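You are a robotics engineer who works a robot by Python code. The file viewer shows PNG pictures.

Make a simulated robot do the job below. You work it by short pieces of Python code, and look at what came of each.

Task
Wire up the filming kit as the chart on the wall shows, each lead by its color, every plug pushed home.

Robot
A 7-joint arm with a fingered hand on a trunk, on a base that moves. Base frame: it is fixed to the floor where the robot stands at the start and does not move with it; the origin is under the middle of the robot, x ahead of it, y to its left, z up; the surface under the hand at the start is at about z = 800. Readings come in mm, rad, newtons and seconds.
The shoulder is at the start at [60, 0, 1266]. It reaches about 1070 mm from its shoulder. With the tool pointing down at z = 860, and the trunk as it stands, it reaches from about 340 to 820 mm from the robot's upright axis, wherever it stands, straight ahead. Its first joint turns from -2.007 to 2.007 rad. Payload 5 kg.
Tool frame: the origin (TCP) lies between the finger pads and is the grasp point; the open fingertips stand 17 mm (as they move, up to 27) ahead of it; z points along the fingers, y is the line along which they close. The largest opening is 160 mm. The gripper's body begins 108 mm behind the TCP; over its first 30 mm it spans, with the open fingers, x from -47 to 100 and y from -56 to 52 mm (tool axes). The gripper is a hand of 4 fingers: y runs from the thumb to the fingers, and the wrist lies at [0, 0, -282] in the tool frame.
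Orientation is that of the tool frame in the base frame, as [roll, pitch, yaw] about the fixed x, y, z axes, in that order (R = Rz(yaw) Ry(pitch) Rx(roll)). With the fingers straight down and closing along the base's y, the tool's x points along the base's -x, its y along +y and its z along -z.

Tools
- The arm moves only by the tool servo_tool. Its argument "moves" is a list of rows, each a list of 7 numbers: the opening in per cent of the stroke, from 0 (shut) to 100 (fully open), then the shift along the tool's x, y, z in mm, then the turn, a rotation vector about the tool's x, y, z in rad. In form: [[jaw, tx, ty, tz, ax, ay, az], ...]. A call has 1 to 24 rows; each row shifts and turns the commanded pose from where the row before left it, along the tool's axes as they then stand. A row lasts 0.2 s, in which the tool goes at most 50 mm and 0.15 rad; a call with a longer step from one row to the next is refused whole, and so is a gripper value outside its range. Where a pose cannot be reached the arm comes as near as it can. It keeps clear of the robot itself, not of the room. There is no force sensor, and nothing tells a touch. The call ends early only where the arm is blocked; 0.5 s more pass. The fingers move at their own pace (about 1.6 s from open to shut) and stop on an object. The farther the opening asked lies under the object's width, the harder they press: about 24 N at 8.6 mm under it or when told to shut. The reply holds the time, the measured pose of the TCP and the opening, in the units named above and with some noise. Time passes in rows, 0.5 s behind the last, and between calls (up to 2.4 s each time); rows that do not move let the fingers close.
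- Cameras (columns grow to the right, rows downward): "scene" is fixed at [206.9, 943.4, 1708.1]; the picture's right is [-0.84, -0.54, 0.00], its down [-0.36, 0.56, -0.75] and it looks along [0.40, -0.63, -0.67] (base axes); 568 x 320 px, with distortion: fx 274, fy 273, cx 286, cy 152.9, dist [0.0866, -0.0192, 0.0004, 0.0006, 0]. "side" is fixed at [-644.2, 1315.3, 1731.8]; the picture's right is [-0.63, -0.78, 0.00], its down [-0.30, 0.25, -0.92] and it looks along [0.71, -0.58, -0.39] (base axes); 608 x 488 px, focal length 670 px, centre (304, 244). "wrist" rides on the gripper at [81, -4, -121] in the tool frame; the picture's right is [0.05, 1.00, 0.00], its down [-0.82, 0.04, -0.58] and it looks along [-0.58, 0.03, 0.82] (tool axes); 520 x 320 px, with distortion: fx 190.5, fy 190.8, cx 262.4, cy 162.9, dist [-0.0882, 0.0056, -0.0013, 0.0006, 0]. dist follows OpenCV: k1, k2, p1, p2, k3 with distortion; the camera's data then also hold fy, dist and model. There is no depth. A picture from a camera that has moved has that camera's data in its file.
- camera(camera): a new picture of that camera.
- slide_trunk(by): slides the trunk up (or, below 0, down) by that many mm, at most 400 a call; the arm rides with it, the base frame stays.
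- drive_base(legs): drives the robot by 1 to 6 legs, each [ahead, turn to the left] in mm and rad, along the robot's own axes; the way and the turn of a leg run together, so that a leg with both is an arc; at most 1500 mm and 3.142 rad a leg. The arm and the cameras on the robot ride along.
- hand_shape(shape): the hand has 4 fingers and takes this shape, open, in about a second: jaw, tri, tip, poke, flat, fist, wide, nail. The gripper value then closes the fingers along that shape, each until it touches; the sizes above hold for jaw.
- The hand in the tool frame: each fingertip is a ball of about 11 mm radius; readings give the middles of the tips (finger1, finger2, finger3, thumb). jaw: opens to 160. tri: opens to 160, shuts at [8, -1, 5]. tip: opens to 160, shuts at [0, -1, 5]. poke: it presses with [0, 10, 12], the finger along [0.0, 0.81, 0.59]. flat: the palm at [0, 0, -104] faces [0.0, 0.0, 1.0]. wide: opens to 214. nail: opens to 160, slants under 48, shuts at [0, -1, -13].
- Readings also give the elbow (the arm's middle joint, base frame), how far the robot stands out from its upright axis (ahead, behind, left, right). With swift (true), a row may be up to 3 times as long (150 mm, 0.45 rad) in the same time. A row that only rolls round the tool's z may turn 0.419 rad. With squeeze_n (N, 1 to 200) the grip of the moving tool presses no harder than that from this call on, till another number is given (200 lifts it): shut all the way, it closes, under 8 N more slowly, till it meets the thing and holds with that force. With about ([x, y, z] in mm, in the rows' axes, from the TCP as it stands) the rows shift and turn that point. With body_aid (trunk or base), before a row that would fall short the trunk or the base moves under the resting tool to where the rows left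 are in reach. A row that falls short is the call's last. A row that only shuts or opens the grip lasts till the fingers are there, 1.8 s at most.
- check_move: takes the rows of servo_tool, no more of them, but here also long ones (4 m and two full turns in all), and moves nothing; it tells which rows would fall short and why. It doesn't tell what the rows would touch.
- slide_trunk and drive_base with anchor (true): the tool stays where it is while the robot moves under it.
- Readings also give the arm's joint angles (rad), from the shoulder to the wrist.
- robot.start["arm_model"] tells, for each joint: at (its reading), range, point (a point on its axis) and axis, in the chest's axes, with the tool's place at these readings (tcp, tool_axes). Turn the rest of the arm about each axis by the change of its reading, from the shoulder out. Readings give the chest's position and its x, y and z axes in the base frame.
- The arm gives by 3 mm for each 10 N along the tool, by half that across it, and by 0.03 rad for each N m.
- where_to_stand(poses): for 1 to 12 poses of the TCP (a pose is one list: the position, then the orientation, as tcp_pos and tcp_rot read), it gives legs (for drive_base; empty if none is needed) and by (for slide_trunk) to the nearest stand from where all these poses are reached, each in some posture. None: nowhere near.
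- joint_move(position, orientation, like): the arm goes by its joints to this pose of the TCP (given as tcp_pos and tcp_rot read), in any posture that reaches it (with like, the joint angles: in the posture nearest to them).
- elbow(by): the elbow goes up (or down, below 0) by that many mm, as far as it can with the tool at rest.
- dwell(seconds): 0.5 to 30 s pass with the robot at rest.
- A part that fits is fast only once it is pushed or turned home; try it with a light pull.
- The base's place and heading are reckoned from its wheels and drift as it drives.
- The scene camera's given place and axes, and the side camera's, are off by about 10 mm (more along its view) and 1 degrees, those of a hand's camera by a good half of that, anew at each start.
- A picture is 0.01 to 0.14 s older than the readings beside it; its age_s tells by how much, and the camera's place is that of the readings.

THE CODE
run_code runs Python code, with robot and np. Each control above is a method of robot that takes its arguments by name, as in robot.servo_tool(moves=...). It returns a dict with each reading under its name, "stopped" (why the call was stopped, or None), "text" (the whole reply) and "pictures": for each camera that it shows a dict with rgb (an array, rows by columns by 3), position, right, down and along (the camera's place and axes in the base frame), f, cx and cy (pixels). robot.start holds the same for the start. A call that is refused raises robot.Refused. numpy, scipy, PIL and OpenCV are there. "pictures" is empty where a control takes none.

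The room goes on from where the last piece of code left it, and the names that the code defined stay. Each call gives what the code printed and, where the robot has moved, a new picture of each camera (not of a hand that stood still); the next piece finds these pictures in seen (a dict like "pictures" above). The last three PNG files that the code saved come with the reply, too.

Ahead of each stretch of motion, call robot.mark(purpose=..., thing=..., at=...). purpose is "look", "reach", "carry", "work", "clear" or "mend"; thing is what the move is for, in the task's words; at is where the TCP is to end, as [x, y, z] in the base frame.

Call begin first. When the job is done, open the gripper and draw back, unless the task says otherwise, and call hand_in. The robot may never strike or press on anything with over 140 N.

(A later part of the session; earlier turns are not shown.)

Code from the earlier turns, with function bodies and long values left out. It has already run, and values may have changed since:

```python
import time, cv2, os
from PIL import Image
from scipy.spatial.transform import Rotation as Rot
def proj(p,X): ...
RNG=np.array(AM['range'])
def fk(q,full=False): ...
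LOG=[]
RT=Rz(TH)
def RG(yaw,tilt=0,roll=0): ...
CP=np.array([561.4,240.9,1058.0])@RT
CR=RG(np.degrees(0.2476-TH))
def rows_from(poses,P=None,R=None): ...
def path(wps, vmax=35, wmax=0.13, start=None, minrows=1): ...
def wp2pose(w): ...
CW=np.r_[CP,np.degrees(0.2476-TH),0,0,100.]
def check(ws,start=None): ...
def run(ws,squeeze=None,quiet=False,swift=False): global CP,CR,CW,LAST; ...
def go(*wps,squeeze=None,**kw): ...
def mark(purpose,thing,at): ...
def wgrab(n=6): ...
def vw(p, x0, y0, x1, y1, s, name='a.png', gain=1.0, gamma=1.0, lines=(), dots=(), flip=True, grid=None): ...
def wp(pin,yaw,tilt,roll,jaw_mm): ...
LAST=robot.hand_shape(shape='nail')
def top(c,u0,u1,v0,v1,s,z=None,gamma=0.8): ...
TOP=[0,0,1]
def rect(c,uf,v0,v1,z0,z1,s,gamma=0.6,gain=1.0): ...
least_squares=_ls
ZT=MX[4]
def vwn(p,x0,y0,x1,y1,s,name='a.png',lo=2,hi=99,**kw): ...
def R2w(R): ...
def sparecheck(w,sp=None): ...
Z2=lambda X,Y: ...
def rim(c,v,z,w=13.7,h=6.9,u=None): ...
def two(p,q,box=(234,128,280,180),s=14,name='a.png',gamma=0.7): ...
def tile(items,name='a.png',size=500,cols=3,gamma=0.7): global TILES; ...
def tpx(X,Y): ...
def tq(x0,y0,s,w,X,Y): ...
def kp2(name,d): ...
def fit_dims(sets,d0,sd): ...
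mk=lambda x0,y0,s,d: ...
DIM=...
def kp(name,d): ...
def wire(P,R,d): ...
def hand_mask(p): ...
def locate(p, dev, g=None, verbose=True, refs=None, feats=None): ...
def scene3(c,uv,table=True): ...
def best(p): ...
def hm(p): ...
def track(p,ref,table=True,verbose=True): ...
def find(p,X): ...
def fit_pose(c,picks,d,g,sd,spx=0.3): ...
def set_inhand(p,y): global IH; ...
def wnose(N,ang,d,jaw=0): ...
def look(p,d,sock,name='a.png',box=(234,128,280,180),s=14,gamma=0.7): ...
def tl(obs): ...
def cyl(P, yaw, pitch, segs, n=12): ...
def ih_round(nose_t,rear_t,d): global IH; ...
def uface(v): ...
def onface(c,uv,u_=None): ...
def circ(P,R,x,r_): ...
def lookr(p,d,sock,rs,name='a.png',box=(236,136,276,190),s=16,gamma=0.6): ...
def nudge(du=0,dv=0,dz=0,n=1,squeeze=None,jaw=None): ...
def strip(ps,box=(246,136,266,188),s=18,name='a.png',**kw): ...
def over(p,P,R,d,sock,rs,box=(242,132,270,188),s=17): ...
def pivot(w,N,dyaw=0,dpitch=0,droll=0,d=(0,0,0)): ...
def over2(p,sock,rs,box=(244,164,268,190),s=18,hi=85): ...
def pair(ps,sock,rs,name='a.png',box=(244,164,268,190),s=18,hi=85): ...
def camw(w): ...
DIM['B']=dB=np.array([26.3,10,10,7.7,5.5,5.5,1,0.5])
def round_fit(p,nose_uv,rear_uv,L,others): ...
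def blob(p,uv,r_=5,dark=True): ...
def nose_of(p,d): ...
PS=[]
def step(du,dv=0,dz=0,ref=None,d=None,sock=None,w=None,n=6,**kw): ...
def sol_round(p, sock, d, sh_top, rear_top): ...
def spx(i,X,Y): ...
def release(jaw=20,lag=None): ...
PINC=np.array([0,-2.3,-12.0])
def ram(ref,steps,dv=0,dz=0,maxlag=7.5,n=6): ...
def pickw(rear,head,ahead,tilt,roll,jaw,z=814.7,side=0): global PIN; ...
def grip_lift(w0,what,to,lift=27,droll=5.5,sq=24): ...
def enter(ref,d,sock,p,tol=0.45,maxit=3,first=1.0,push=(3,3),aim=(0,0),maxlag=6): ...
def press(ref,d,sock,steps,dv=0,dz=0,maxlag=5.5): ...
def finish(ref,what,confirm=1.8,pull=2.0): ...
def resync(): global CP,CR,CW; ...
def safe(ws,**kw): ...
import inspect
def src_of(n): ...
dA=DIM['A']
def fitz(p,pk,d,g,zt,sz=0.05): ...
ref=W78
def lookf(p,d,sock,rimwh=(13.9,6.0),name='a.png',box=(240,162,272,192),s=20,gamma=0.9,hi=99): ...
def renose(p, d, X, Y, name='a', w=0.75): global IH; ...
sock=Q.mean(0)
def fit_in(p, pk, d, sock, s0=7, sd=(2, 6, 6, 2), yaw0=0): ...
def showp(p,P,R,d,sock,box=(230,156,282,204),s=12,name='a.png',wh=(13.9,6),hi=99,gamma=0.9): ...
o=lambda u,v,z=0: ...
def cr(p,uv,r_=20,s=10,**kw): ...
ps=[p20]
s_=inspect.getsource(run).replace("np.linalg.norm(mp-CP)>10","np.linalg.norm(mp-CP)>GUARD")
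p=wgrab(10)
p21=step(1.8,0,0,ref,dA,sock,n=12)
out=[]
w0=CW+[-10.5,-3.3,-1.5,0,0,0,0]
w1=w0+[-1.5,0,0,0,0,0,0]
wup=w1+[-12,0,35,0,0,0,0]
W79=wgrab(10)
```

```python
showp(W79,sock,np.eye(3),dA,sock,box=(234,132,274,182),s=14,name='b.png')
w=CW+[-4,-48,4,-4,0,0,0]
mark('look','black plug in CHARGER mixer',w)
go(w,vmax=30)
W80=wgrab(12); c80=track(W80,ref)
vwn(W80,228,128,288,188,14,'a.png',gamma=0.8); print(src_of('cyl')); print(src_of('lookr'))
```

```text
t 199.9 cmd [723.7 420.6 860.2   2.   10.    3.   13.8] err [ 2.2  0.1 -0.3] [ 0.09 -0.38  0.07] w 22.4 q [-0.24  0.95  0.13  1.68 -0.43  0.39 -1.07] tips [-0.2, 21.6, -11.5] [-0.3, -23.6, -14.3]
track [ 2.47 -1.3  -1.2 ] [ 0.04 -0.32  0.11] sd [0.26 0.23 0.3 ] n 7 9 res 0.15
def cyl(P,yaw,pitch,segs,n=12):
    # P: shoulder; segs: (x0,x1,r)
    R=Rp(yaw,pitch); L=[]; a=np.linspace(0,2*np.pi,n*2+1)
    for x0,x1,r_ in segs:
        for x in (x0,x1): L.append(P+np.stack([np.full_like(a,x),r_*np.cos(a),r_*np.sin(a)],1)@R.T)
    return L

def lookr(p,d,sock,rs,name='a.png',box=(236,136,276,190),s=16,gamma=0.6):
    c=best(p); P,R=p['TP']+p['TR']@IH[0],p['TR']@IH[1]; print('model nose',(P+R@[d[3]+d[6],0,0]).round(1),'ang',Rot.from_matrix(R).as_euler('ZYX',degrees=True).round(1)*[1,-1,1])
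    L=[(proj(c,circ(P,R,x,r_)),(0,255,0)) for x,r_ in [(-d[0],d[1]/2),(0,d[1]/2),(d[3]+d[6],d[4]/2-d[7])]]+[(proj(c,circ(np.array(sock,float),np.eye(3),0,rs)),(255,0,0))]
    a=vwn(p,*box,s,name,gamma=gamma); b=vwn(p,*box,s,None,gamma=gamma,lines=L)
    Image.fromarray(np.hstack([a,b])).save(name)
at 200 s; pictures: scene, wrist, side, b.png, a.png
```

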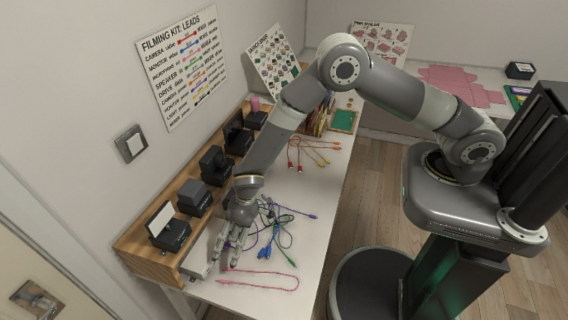

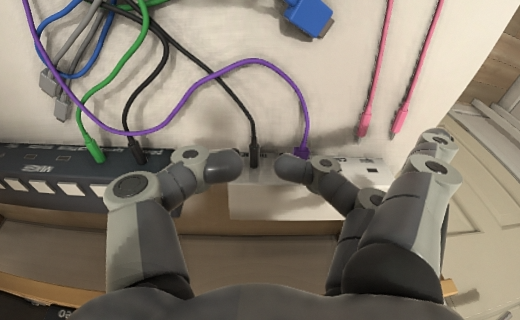

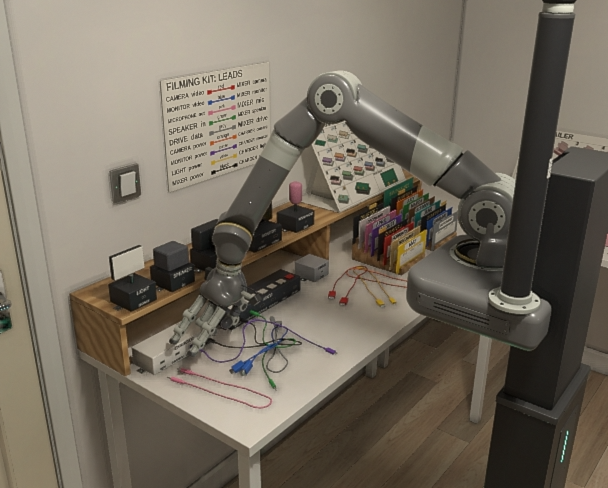

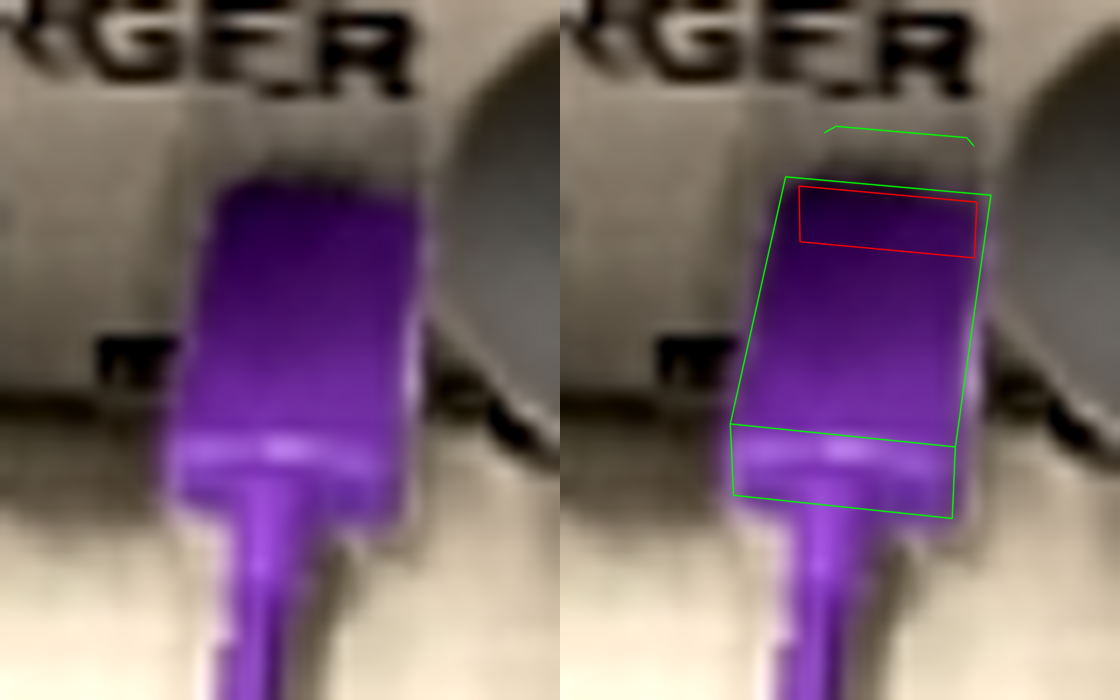

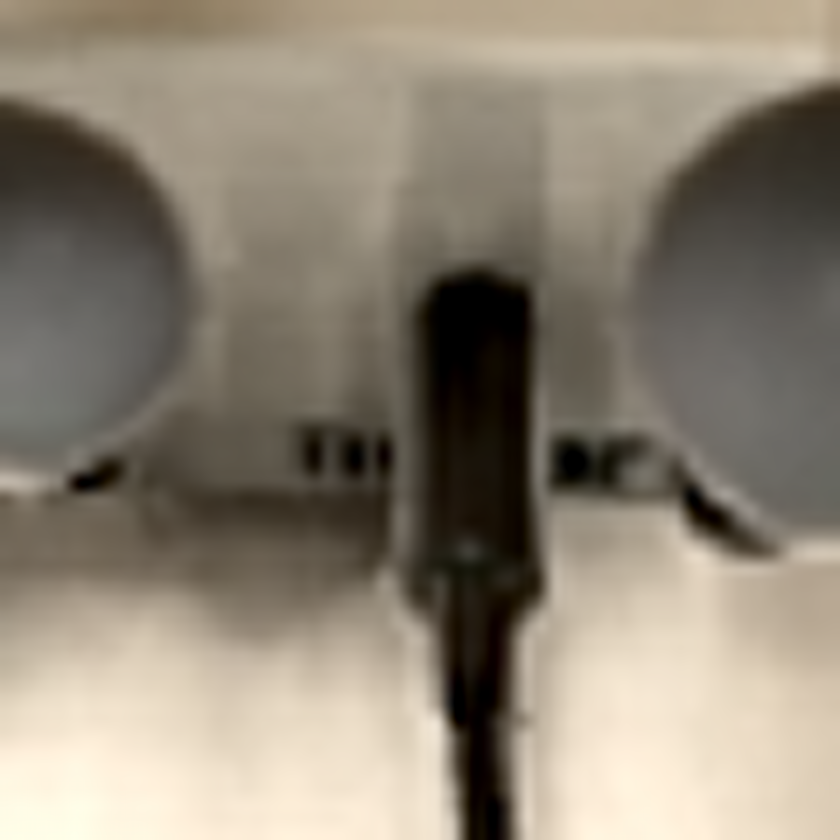

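```python
def showr(p,d,sock,gaps=(0,),box=(238,132,272,182),s=14,name='a.png',gamma=0.6):
    c=best(p); ims=[vwn(p,*box,s,name,gamma=gamma)]
    for g in gaps:
        P=np.array(sock,float)-[g,0,0]; L=[(proj(c,circ(P,np.eye(3),x,r_)),(0,255,0)) for x,r_ in [(-d[0],d[1]/2),(0,d[1]/2)]]
        ims.append(vwn(p,*box,s,None,gamma=gamma,lines=L))
    Image.fromarray(np.hstack(ims)).save(name)
showr(W80,dB,[773.8,465.73-48.28,824.98],gaps=(0,2))
Image.fromarray(rect(c80,773.8,380,480,795,855,9,gamma=0.8,gain=1.2)).save('b.png')
Image.fromarray(rect(best(W79),773.8,380,480,795,855,9,gamma=0.8,gain=1.2)).save('c.png')
```

```text
at 200 s; pictures: a.png, b.png, c.png
```

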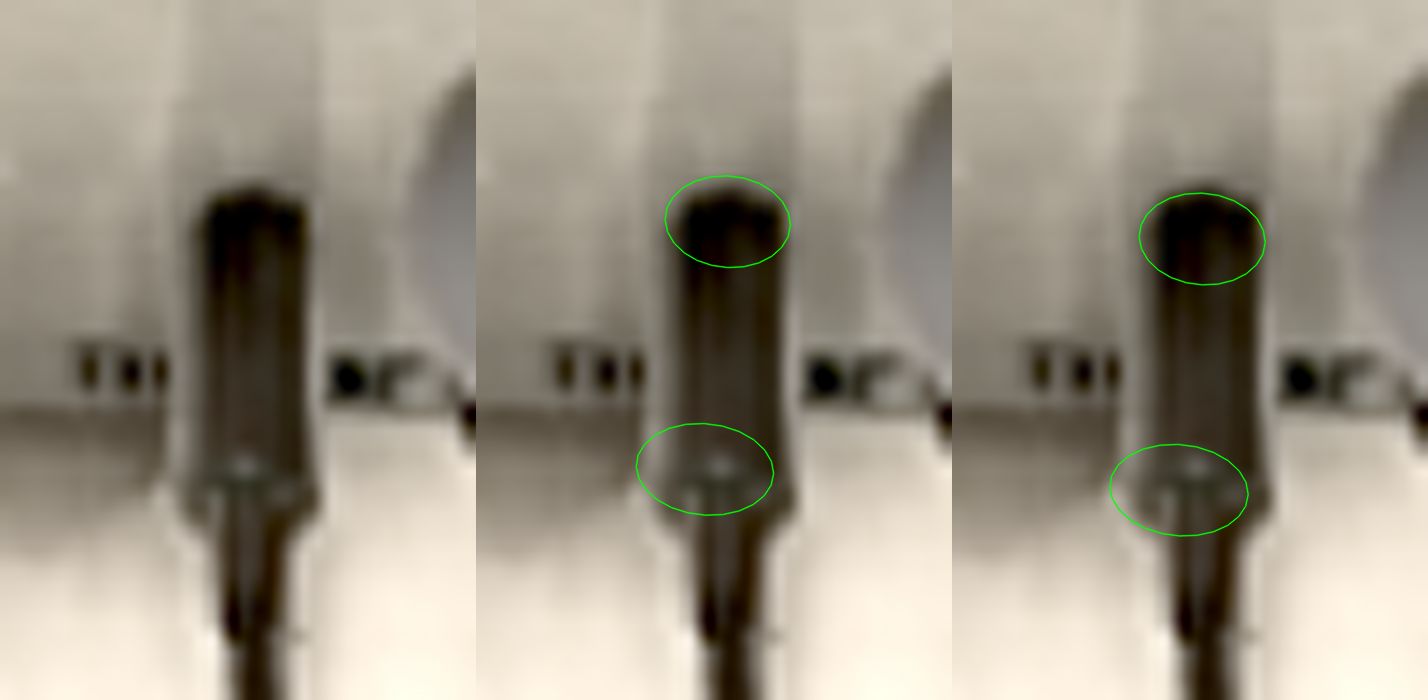

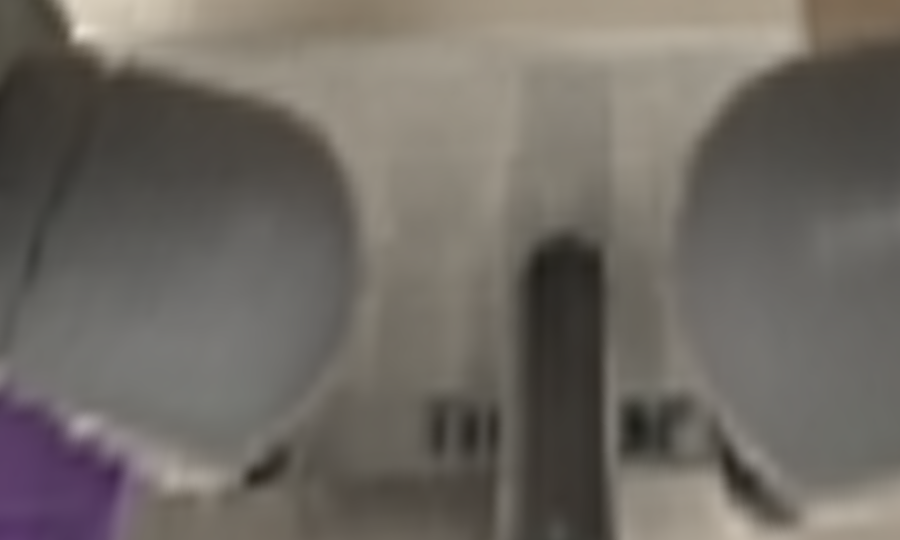

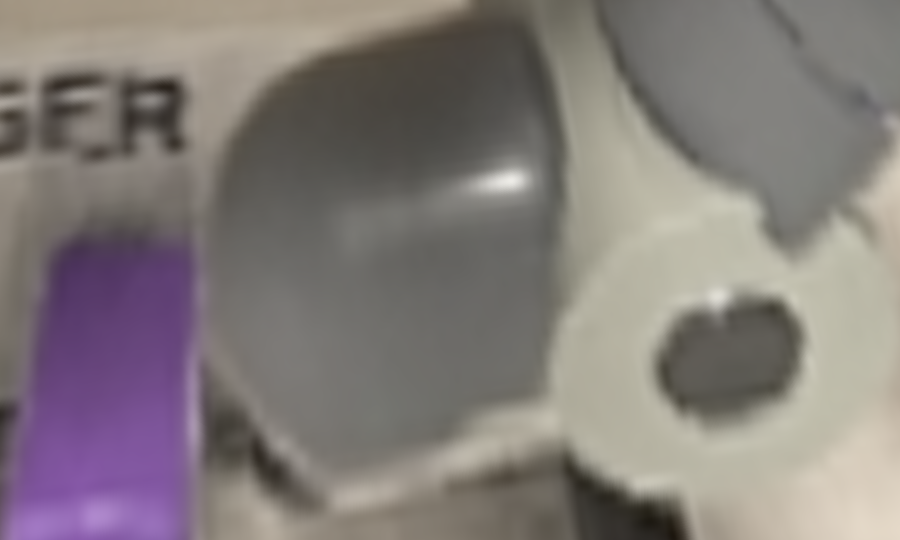

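```python
PIN=PINC.copy(); sockB=np.array([773.8,417.45,824.98])
wc=wp([735.0,415.6,825.5],7,12,14,20); wd=wc.copy(); wd[6]=0
print(sparecheck(wc+[6,0,0,0,0,0,0],sp=[[30,100,2],0,[-30,100,2],0]))
mark('work','black plug in CHARGER mixer',wc+[5,0,0,0,0,0,0])
run(path([wc+[0,0,14,-1,0,-3,0],wc],vmax=12),quiet=True)
run([wd],squeeze=24,quiet=True)
PS=[]; o_=ram(W80,[3.5,3,3],dz=1.0,maxlag=6.5,n=10)
strip(o_,box=(234,160,274,200),s=12,gamma=0.7,hi=99)
for p in o_: print((p['TP']+p['TR']@PINC).round(2),(p['tcp']-p['CP']).round(1))
```

```text
[array([760.7, 519.8, 843. ]), array([702.1, 515.7, 830.9])]
TP [737.96 420.73 814.33] lag [-2.4  -0.21 -1.34] rot [-0.03  0.15  0.3 ] w 0.0 8.7 -14.7
TP [740.03 420.95 814.16] lag [-3.33  0.01 -1.5 ] rot [0.06 0.06 0.25] w 0.0 8.1 -14.7
TP [740.57 420.37 813.48] lag [-5.79 -0.57 -2.18] rot [0.06 0.17 0.27] w 0.0 8.1 -14.7
[736.16 415.39 825.17] [-2.1  0.7  0.4]
[738.21 415.59 824.99] [-3.5  0.7 -0.5]
[738.77 415.01 824.32] [-6.5  0.7 -0.5]
at 205 s; pictures: scene, wrist, side, a.png
```

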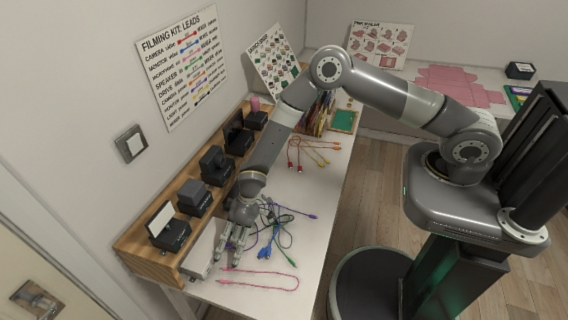

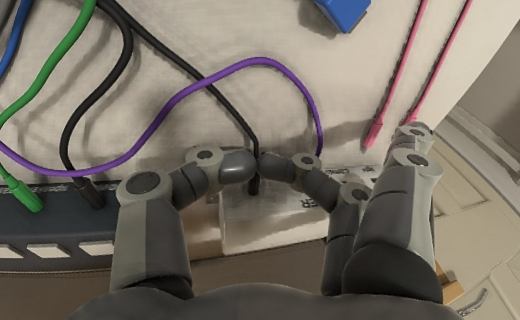

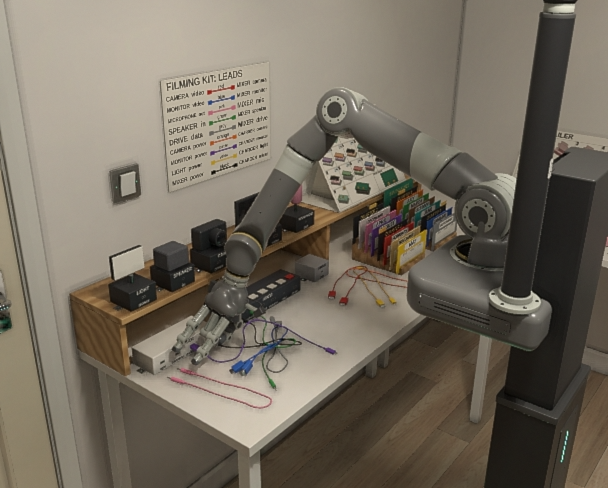

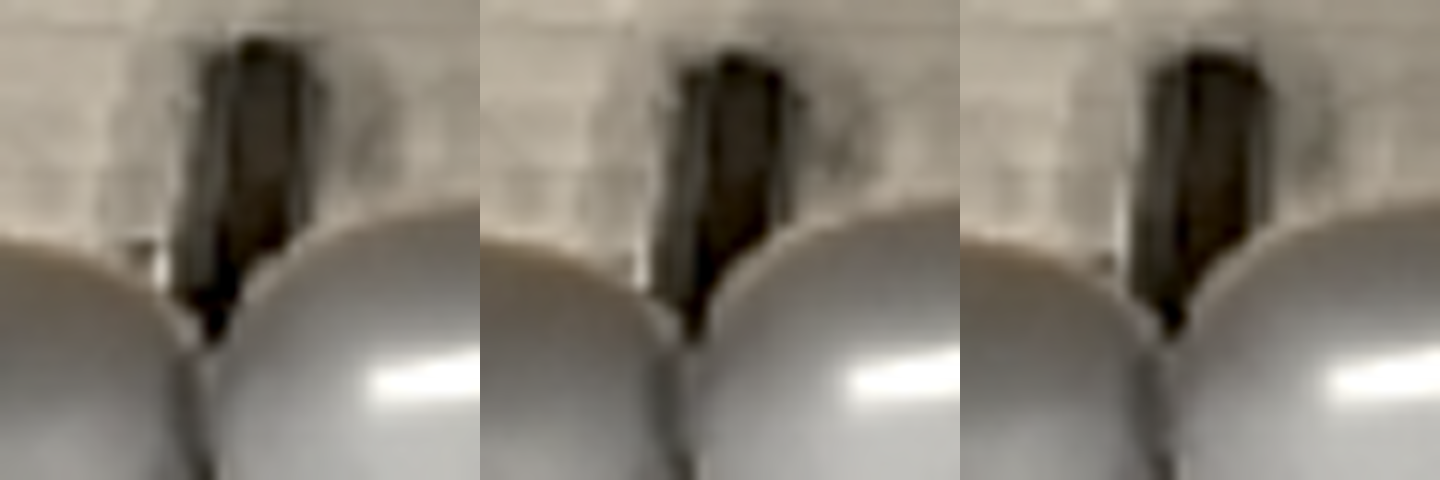

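```python
w0=CW+[-6.3,-0.5,-1.5,0,0,0,0]; w1=w0+[-1,0,0,0,0,0,0]; w1[6]=22/1.6
wv=np.array([690,330,905,20,4,2,18.])
mark('clear','black plug in CHARGER mixer',wv)
run([CW+[-3,-0.2,-0.7,0,0,0,0],w0,w1],squeeze=200,quiet=True)
safe(path([w1+[-6,-2,30,0,-2,-4,0],wv],vmax=32))
W81=wgrab(10); c81=best(W81)
vw(W81,100,0,420,200,4,'a.png',gamma=0.8)
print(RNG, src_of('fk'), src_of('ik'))
```

```text
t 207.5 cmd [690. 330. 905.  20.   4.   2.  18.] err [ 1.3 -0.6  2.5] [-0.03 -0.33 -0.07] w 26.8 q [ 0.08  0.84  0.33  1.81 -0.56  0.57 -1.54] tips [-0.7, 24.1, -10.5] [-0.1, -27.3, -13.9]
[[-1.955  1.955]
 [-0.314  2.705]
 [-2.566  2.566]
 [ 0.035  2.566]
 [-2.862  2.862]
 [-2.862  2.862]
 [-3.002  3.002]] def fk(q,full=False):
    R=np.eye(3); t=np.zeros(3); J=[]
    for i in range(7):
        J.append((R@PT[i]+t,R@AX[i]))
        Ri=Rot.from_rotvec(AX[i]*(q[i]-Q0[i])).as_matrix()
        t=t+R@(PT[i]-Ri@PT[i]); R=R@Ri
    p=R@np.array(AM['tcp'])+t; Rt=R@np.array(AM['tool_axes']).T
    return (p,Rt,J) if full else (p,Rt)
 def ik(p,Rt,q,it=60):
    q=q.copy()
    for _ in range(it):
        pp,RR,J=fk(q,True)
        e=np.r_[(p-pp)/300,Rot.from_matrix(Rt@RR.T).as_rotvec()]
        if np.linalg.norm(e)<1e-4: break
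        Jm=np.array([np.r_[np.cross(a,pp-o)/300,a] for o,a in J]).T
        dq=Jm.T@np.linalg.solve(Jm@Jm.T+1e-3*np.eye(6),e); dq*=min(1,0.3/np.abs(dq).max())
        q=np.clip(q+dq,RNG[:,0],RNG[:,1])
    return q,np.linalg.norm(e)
at 207 s; pictures: scene, wrist, side, a.png
```

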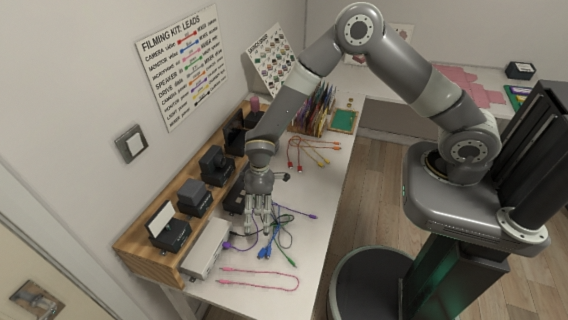

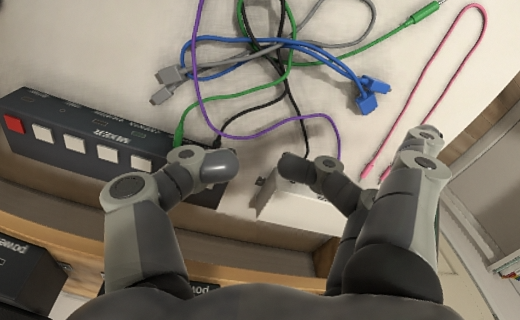

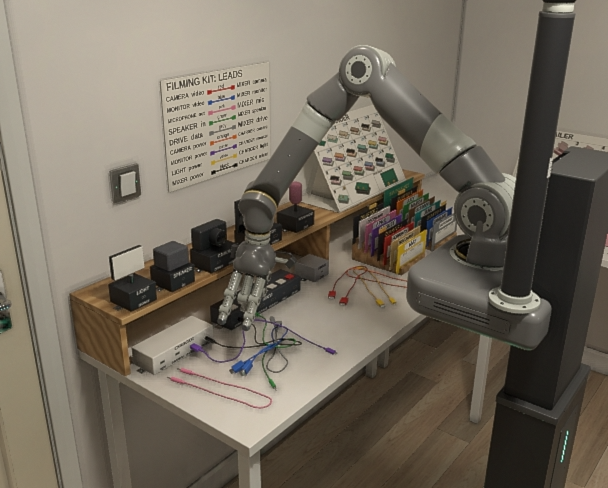

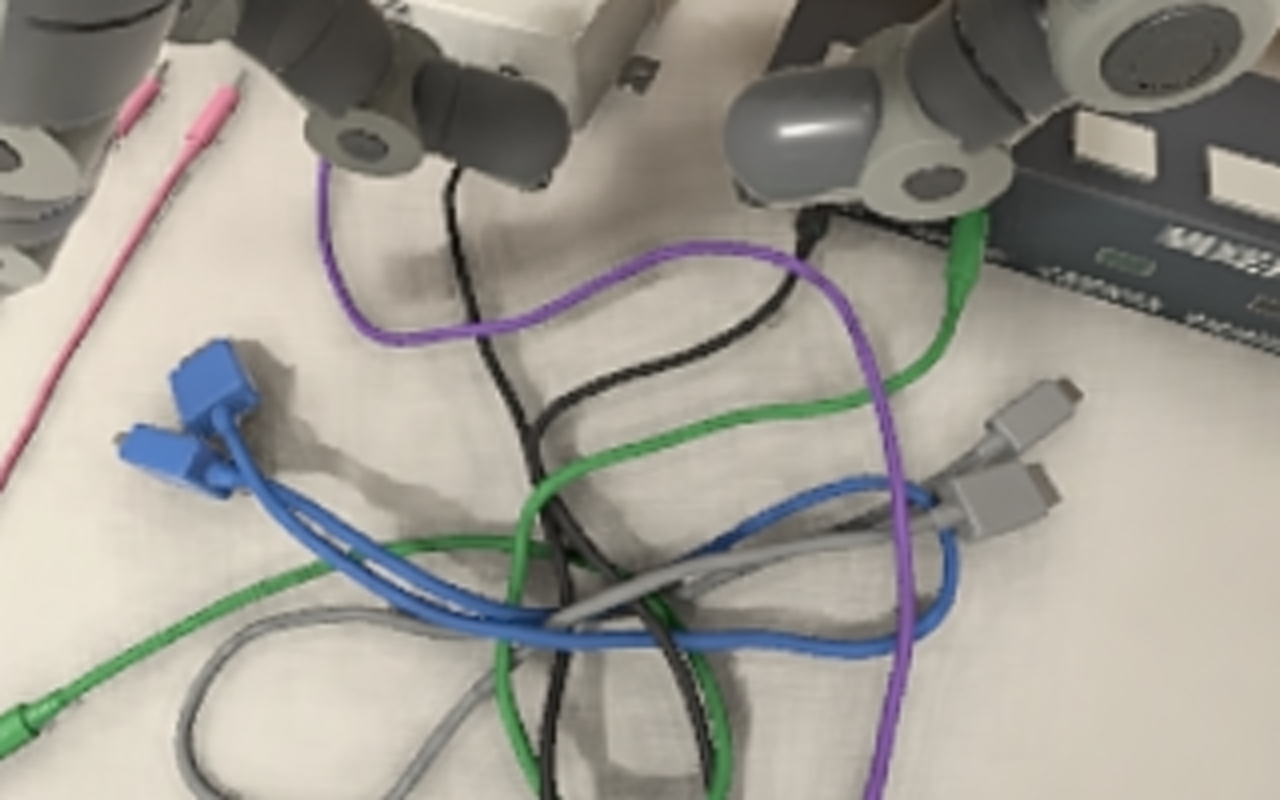

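```python
vwn(W81,225,0,325,85,14,'a.png',gamma=0.75)
vwn(W81,145,30,235,115,12,'b.png',gamma=0.9)
print(LAST['chest position'],LAST['chest axes'])
def tochest(w):
    P,R,_=wp2pose(w); A_=np.array(LAST['chest axes']); return A_@(RT@P-np.array(LAST['chest position'])),A_@RT@R
q0=np.array(LAST['joint angles']); print(fk(q0)[0],tochest(CW)[0])
def ik3(w,q3,q):
    p,Rt=tochest(w); q=np.array(q,float).copy(); q[2]=q3; idx=[0,1,3,4,5,6]
    for _ in range(80):
        pp,RR,J=fk(q,True); e=np.r_[(p-pp)/300,Rot.from_matrix(Rt@RR.T).as_rotvec()]
        if np.linalg.norm(e)<1e-5: break
        Jm=np.array([np.r_[np.cross(a,pp-o)/300,a] for o,a in J]).T[:,idx]
        dq=Jm.T@np.linalg.solve(Jm@Jm.T+1e-4*np.eye(6),e); dq*=min(1,0.2/np.abs(dq).max()); q[idx]+=dq
    return q,np.linalg.norm(e)
w=pickw((635.5,-6.5),112,4,12,4,29)
for q3 in (-0.9,-0.6,-0.3,0,0.3,0.6,0.9):
    q=q0.copy()
    for f in np.linspace(0,1,8): q,e=ik3(CW+(w-CW)*f,q0[2]+(q3-q0[2])*f,q)
    print(q3,q.round(2),round(e,4))
```

```text
[39.1, 220.0, 1267.2] [[0.9692, 0.2462, -0.0001], [-0.2462, 0.9692, -0.0001], [0.0001, 0.0001, 1.0]]
[ 605.348  113.07  -360.925] [ 604.033  113.429 -362.118]
-0.9 [-0.15  1.4  -0.9   1.56  0.88  1.32 -5.09] 0.0
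-0.6 [ 0.04  1.23 -0.6   1.56  0.64  1.06 -4.87] 0.0
-0.3 [ 0.25  1.13 -0.3   1.56  0.32  0.88 -4.6 ] 0.0
0 [ 0.47  1.1   0.    1.56 -0.07  0.8  -4.3 ] 0.0
0.3 [ 0.7   1.13  0.3   1.56 -0.52  0.82 -4.  ] 0.0
0.6 [ 0.91  1.23  0.6   1.56 -0.97  0.95 -3.76] 0.0
0.9 [ 1.1   1.4   0.9   1.56 -1.42  1.18 -3.64] 0.0
at 207 s; pictures: a.png, b.png
```

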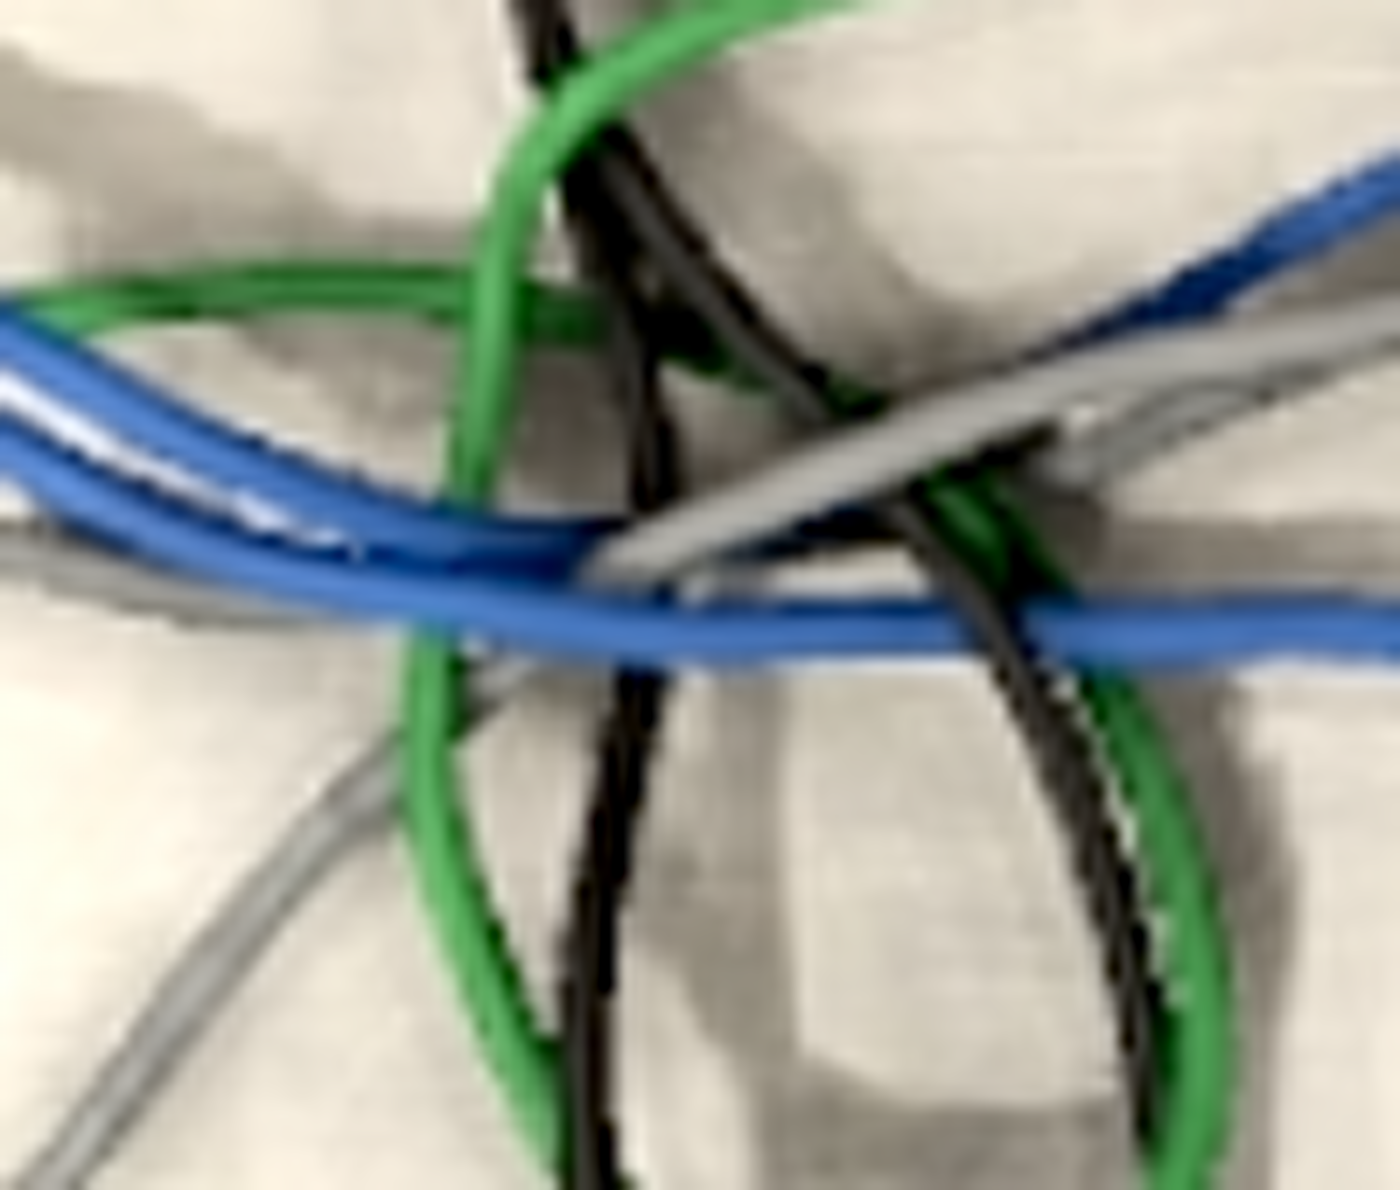

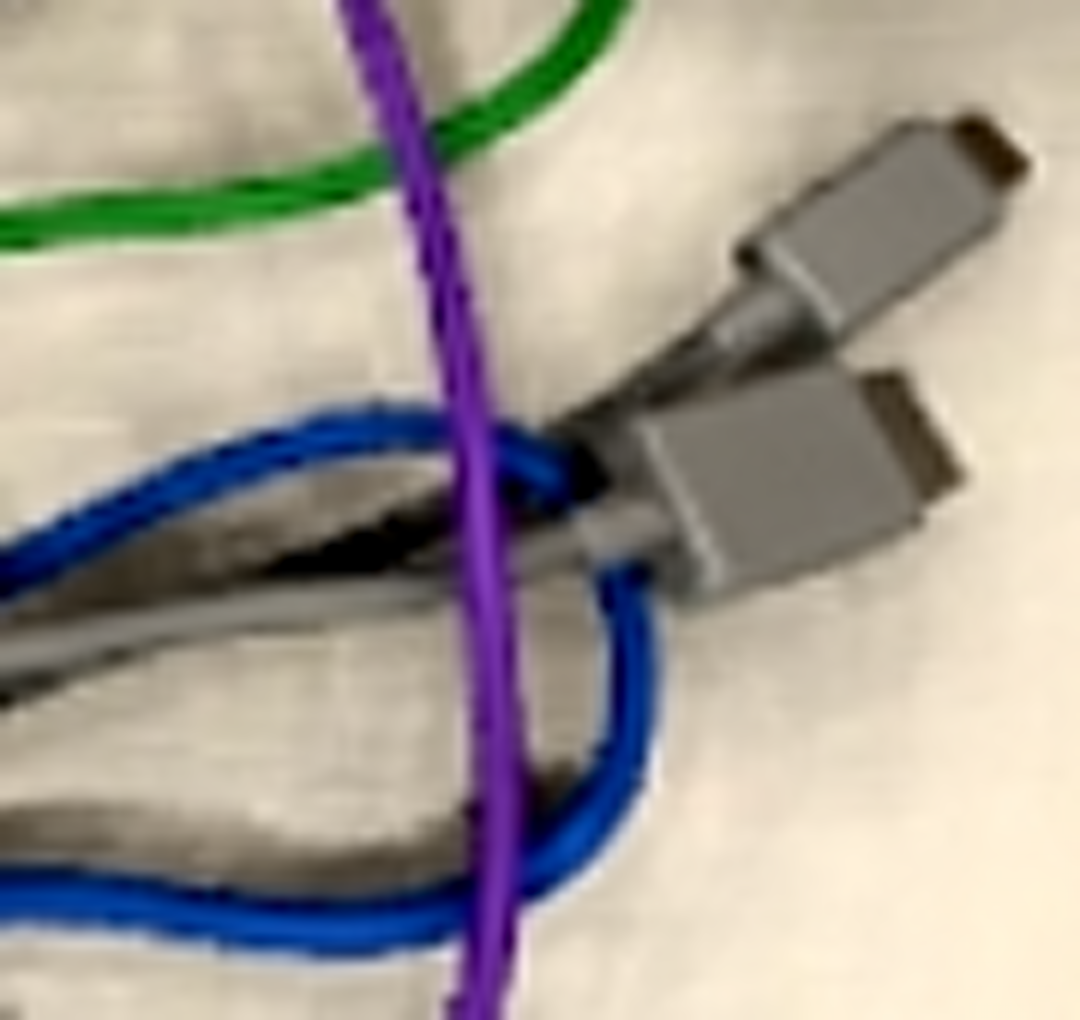

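```python
PIN=PINC.copy()
w0=pickw((683.5,-17.5),-248,3.5,12,4,30)
wh=w0+[0,0,38,0,0,0,0]
mark('reach','red plug',w0)
ws=path([[645,230,930,-55,4,2,19],[640,70,915,-170,8,3,19],wh],vmax=40,wmax=0.24); print(len(ws))
print(robot.check_move(moves=rows_from([wp2pose(w) for w in ws]))['text'][:120])
run(ws,swift=True)
W82=wgrab(10); c82=best(W82)
vw(W82,130,40,400,240,4.5,'a.png',gamma=0.8)
Image.fromarray(top(c82,630,730,-60,40,9,z=ZT+9.1)).save('b.png')
```

```text
21
every row is in reach
fingertips at the last pose, as now bent (base frame): [[586.0, 48.0, 851.0], [647.0, 127.0, 852.0
t 212.2 cmd [ 678.4  -13.1  840.5 -248.    12.     4.    18.8] err [1.1 2.4 2.6] [ 0.15 -0.05  0.02] w 28.5 q [-0.01  1.26 -0.73  1.4   0.6   1.28  1.41] tips [-0.3, 24.7, -11.4] [-0.1, -27.3, -13.9]
at 212 s; pictures: scene, wrist, side, a.png, b.png
```

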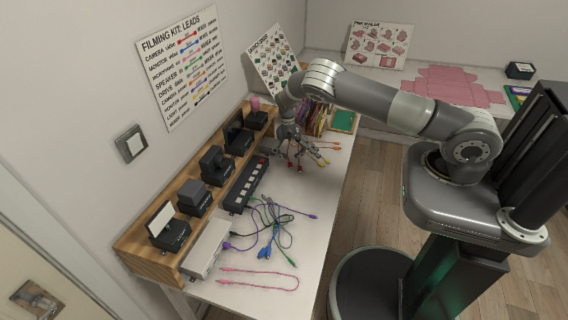

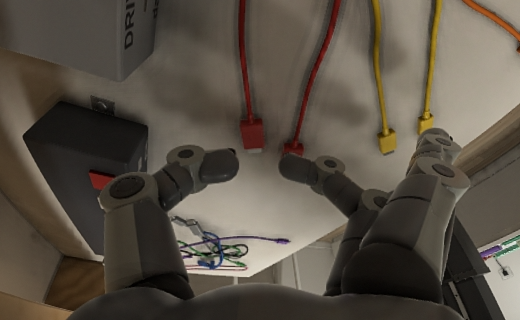

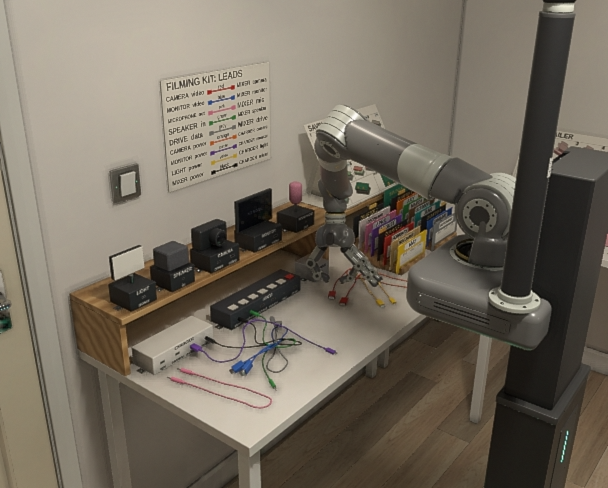

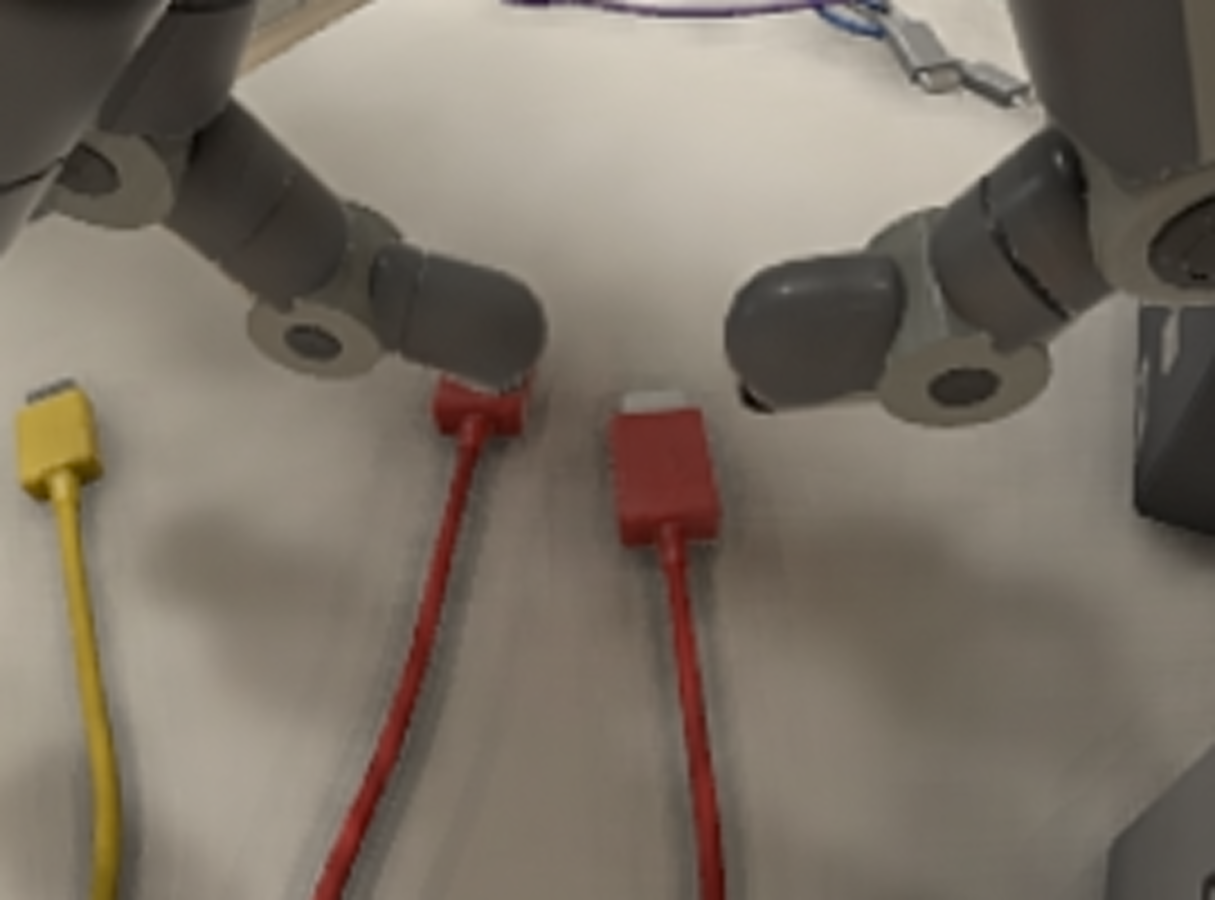

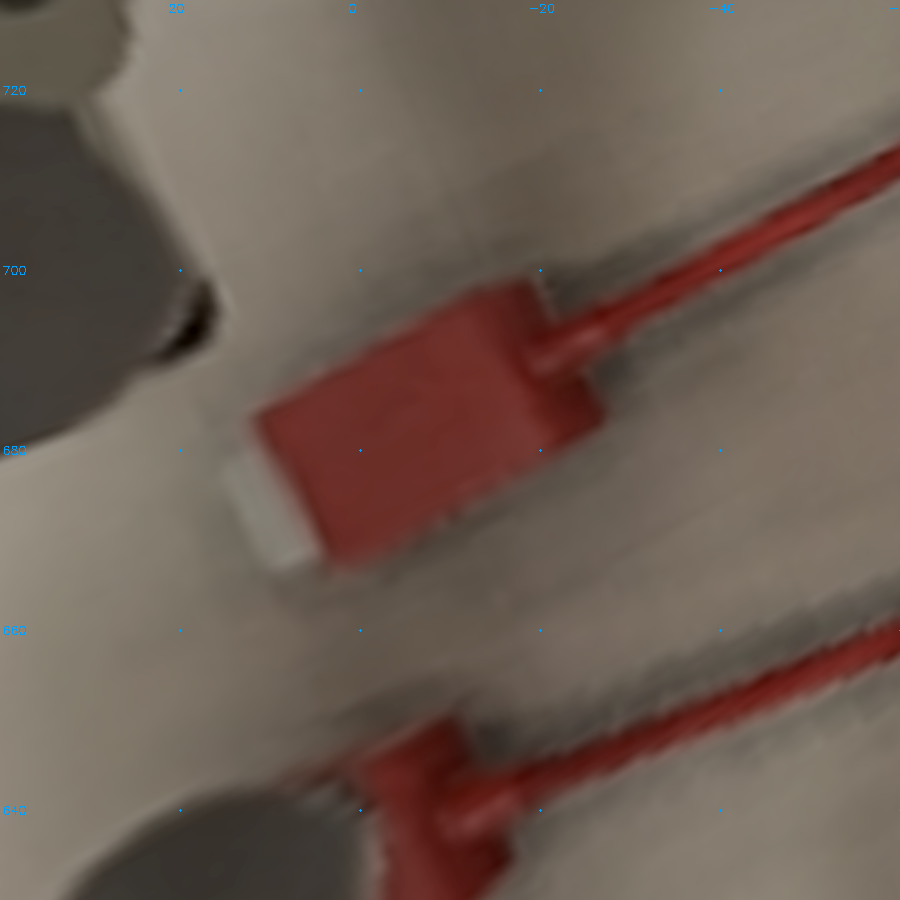

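```python
FREE=[112,113,114,115]+[i for i in range(116,len(LOG)) if LOG[i][0][2]>838]
def retrim(idx,apply=True):
    global CP,CR,CW
    Ps=np.array([LOG[i][0][:3] for i in idx]); E=np.array([LOG[i][1]-LOG[i][0][:3] for i in idx]); A_=np.array([Rot.from_matrix(LOG[i][2]@RG(*LOG[i][0][3:6]).T).as_rotvec() for i in idx])
    f=lambda y: np.r_[((y[:3]+np.cross(y[3:],Ps-CP)-E)/1.1).ravel(),((y[3:]-A_)/0.003).ravel(),y[:3]/1.5,y[3:]/0.003]
    y=least_squares(f,np.zeros(6)).x; print('trim',y[:3].round(2),np.degrees(y[3:]).round(2),'n',len(idx))
    if apply:
        CP=CP+y[:3]; CR=Rot.from_rotvec(y[3:]).as_matrix()@CR; y_,t_,r_=R2w(CR); y_+=360*np.round((CW[3]-y_)/360); CW=np.r_[CP,y_,t_,r_,CW[6]]
    return y
y=retrim(FREE); TRIM0=len(LOG)
W82['CP']=CP.copy(); W82['CR']=CR.copy(); W82.pop('TP'); c82=best(W82)
def topfit(p,name,front,rear,h):
    # corner picks in a top() picture made with an older camera -> centre of rear, heading
    pass
Image.fromarray(top(c82,650,710,-35,25,14,z=ZT+9.1)).save('b.png')
```

```text
trim [0.95 0.37 0.72] [ 0.06 -0.15 -0.01] n 8
at 212 s; pictures: b.png
```

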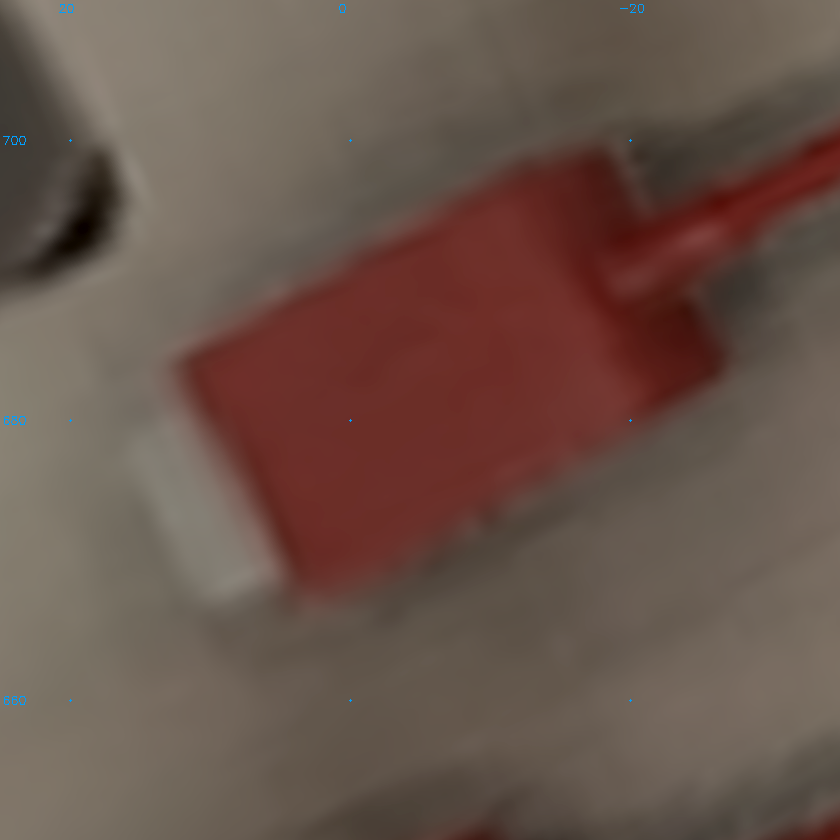

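```python
def tq_(X,Y): return np.array([TOP[0]-Y/TOP[2],TOP[1]-X/TOP[2]])
def plug2(f,r_,L=None):
    F,Rr=tq_(*f),tq_(*r_); d=F-Rr; h=np.degrees(np.arctan2(d[1],d[0])); h+=360*np.round((CW[3]-h)/360); n=np.linalg.norm(d)
    if L: Rr=(F+Rr)/2-d/n*L/2
    print('rear',Rr.round(1),'head',round(h,1),'len',round(n,1)); return Rr,h
dH=DIM['H']; rear,head=plug2((234,486),(584,286.5),dH[0])
w0=pickw(rear,head,4.2,14,5,29,z=814.9)
go(w0+[0,0,12,0,0,.5,0],w0,vmax=14)
grip_lift(w0,'red plug to MIXER camera',[745,199,823],sq=13)
W83=wgrab(10); print(LAST['fingertips'])
vwn(W83,230,132,286,192,16,'a.png',gamma=0.8);
```

```text
rear [689.6 -16.9] head -240.3 len 28.8
t 213.4 cmd [ 683.2  -12.3  802.8 -240.3   14.     5.    18.1] err [ 0.6  0.5 -0.9] [0.11 0.1  0.15] w 28.8 q [ 0.04  1.37 -0.69  1.26  0.54  1.31  1.35] tips [-0.3, 24.7, -11.4] [-0.1, -27.3, -13.9]
t 214.7 cmd [ 683.2  -12.3  802.8 -240.3   14.     5.     0. ] err [ 0.3  0.5 -1.2] [0.11 0.1  0.15] w 15.4 q [ 0.04  1.37 -0.69  1.26  0.54  1.31  1.35] tips [-0.7, 16.5, -12.4] [-0.4, -21.5, -14.0]
t 216.0 cmd [ 683.2  -12.3  829.8 -240.3   14.    10.5    0. ] err [-0.6  0.9 -1.2] [-0.03  0.04  0.02] w 12.2 q [-0.01  1.36 -0.74  1.23  0.43  1.41  1.42] tips [-0.5, 15.3, -11.3] [0.4, -20.4, -14.2]
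[[30.3, 101.8, 0.3], [-0.5, 15.3, -11.3], [-29.3, 102.6, 0.7], [0.4, -20.4, -14.2]]
at 216 s; pictures: scene, wrist, side, a.png
```

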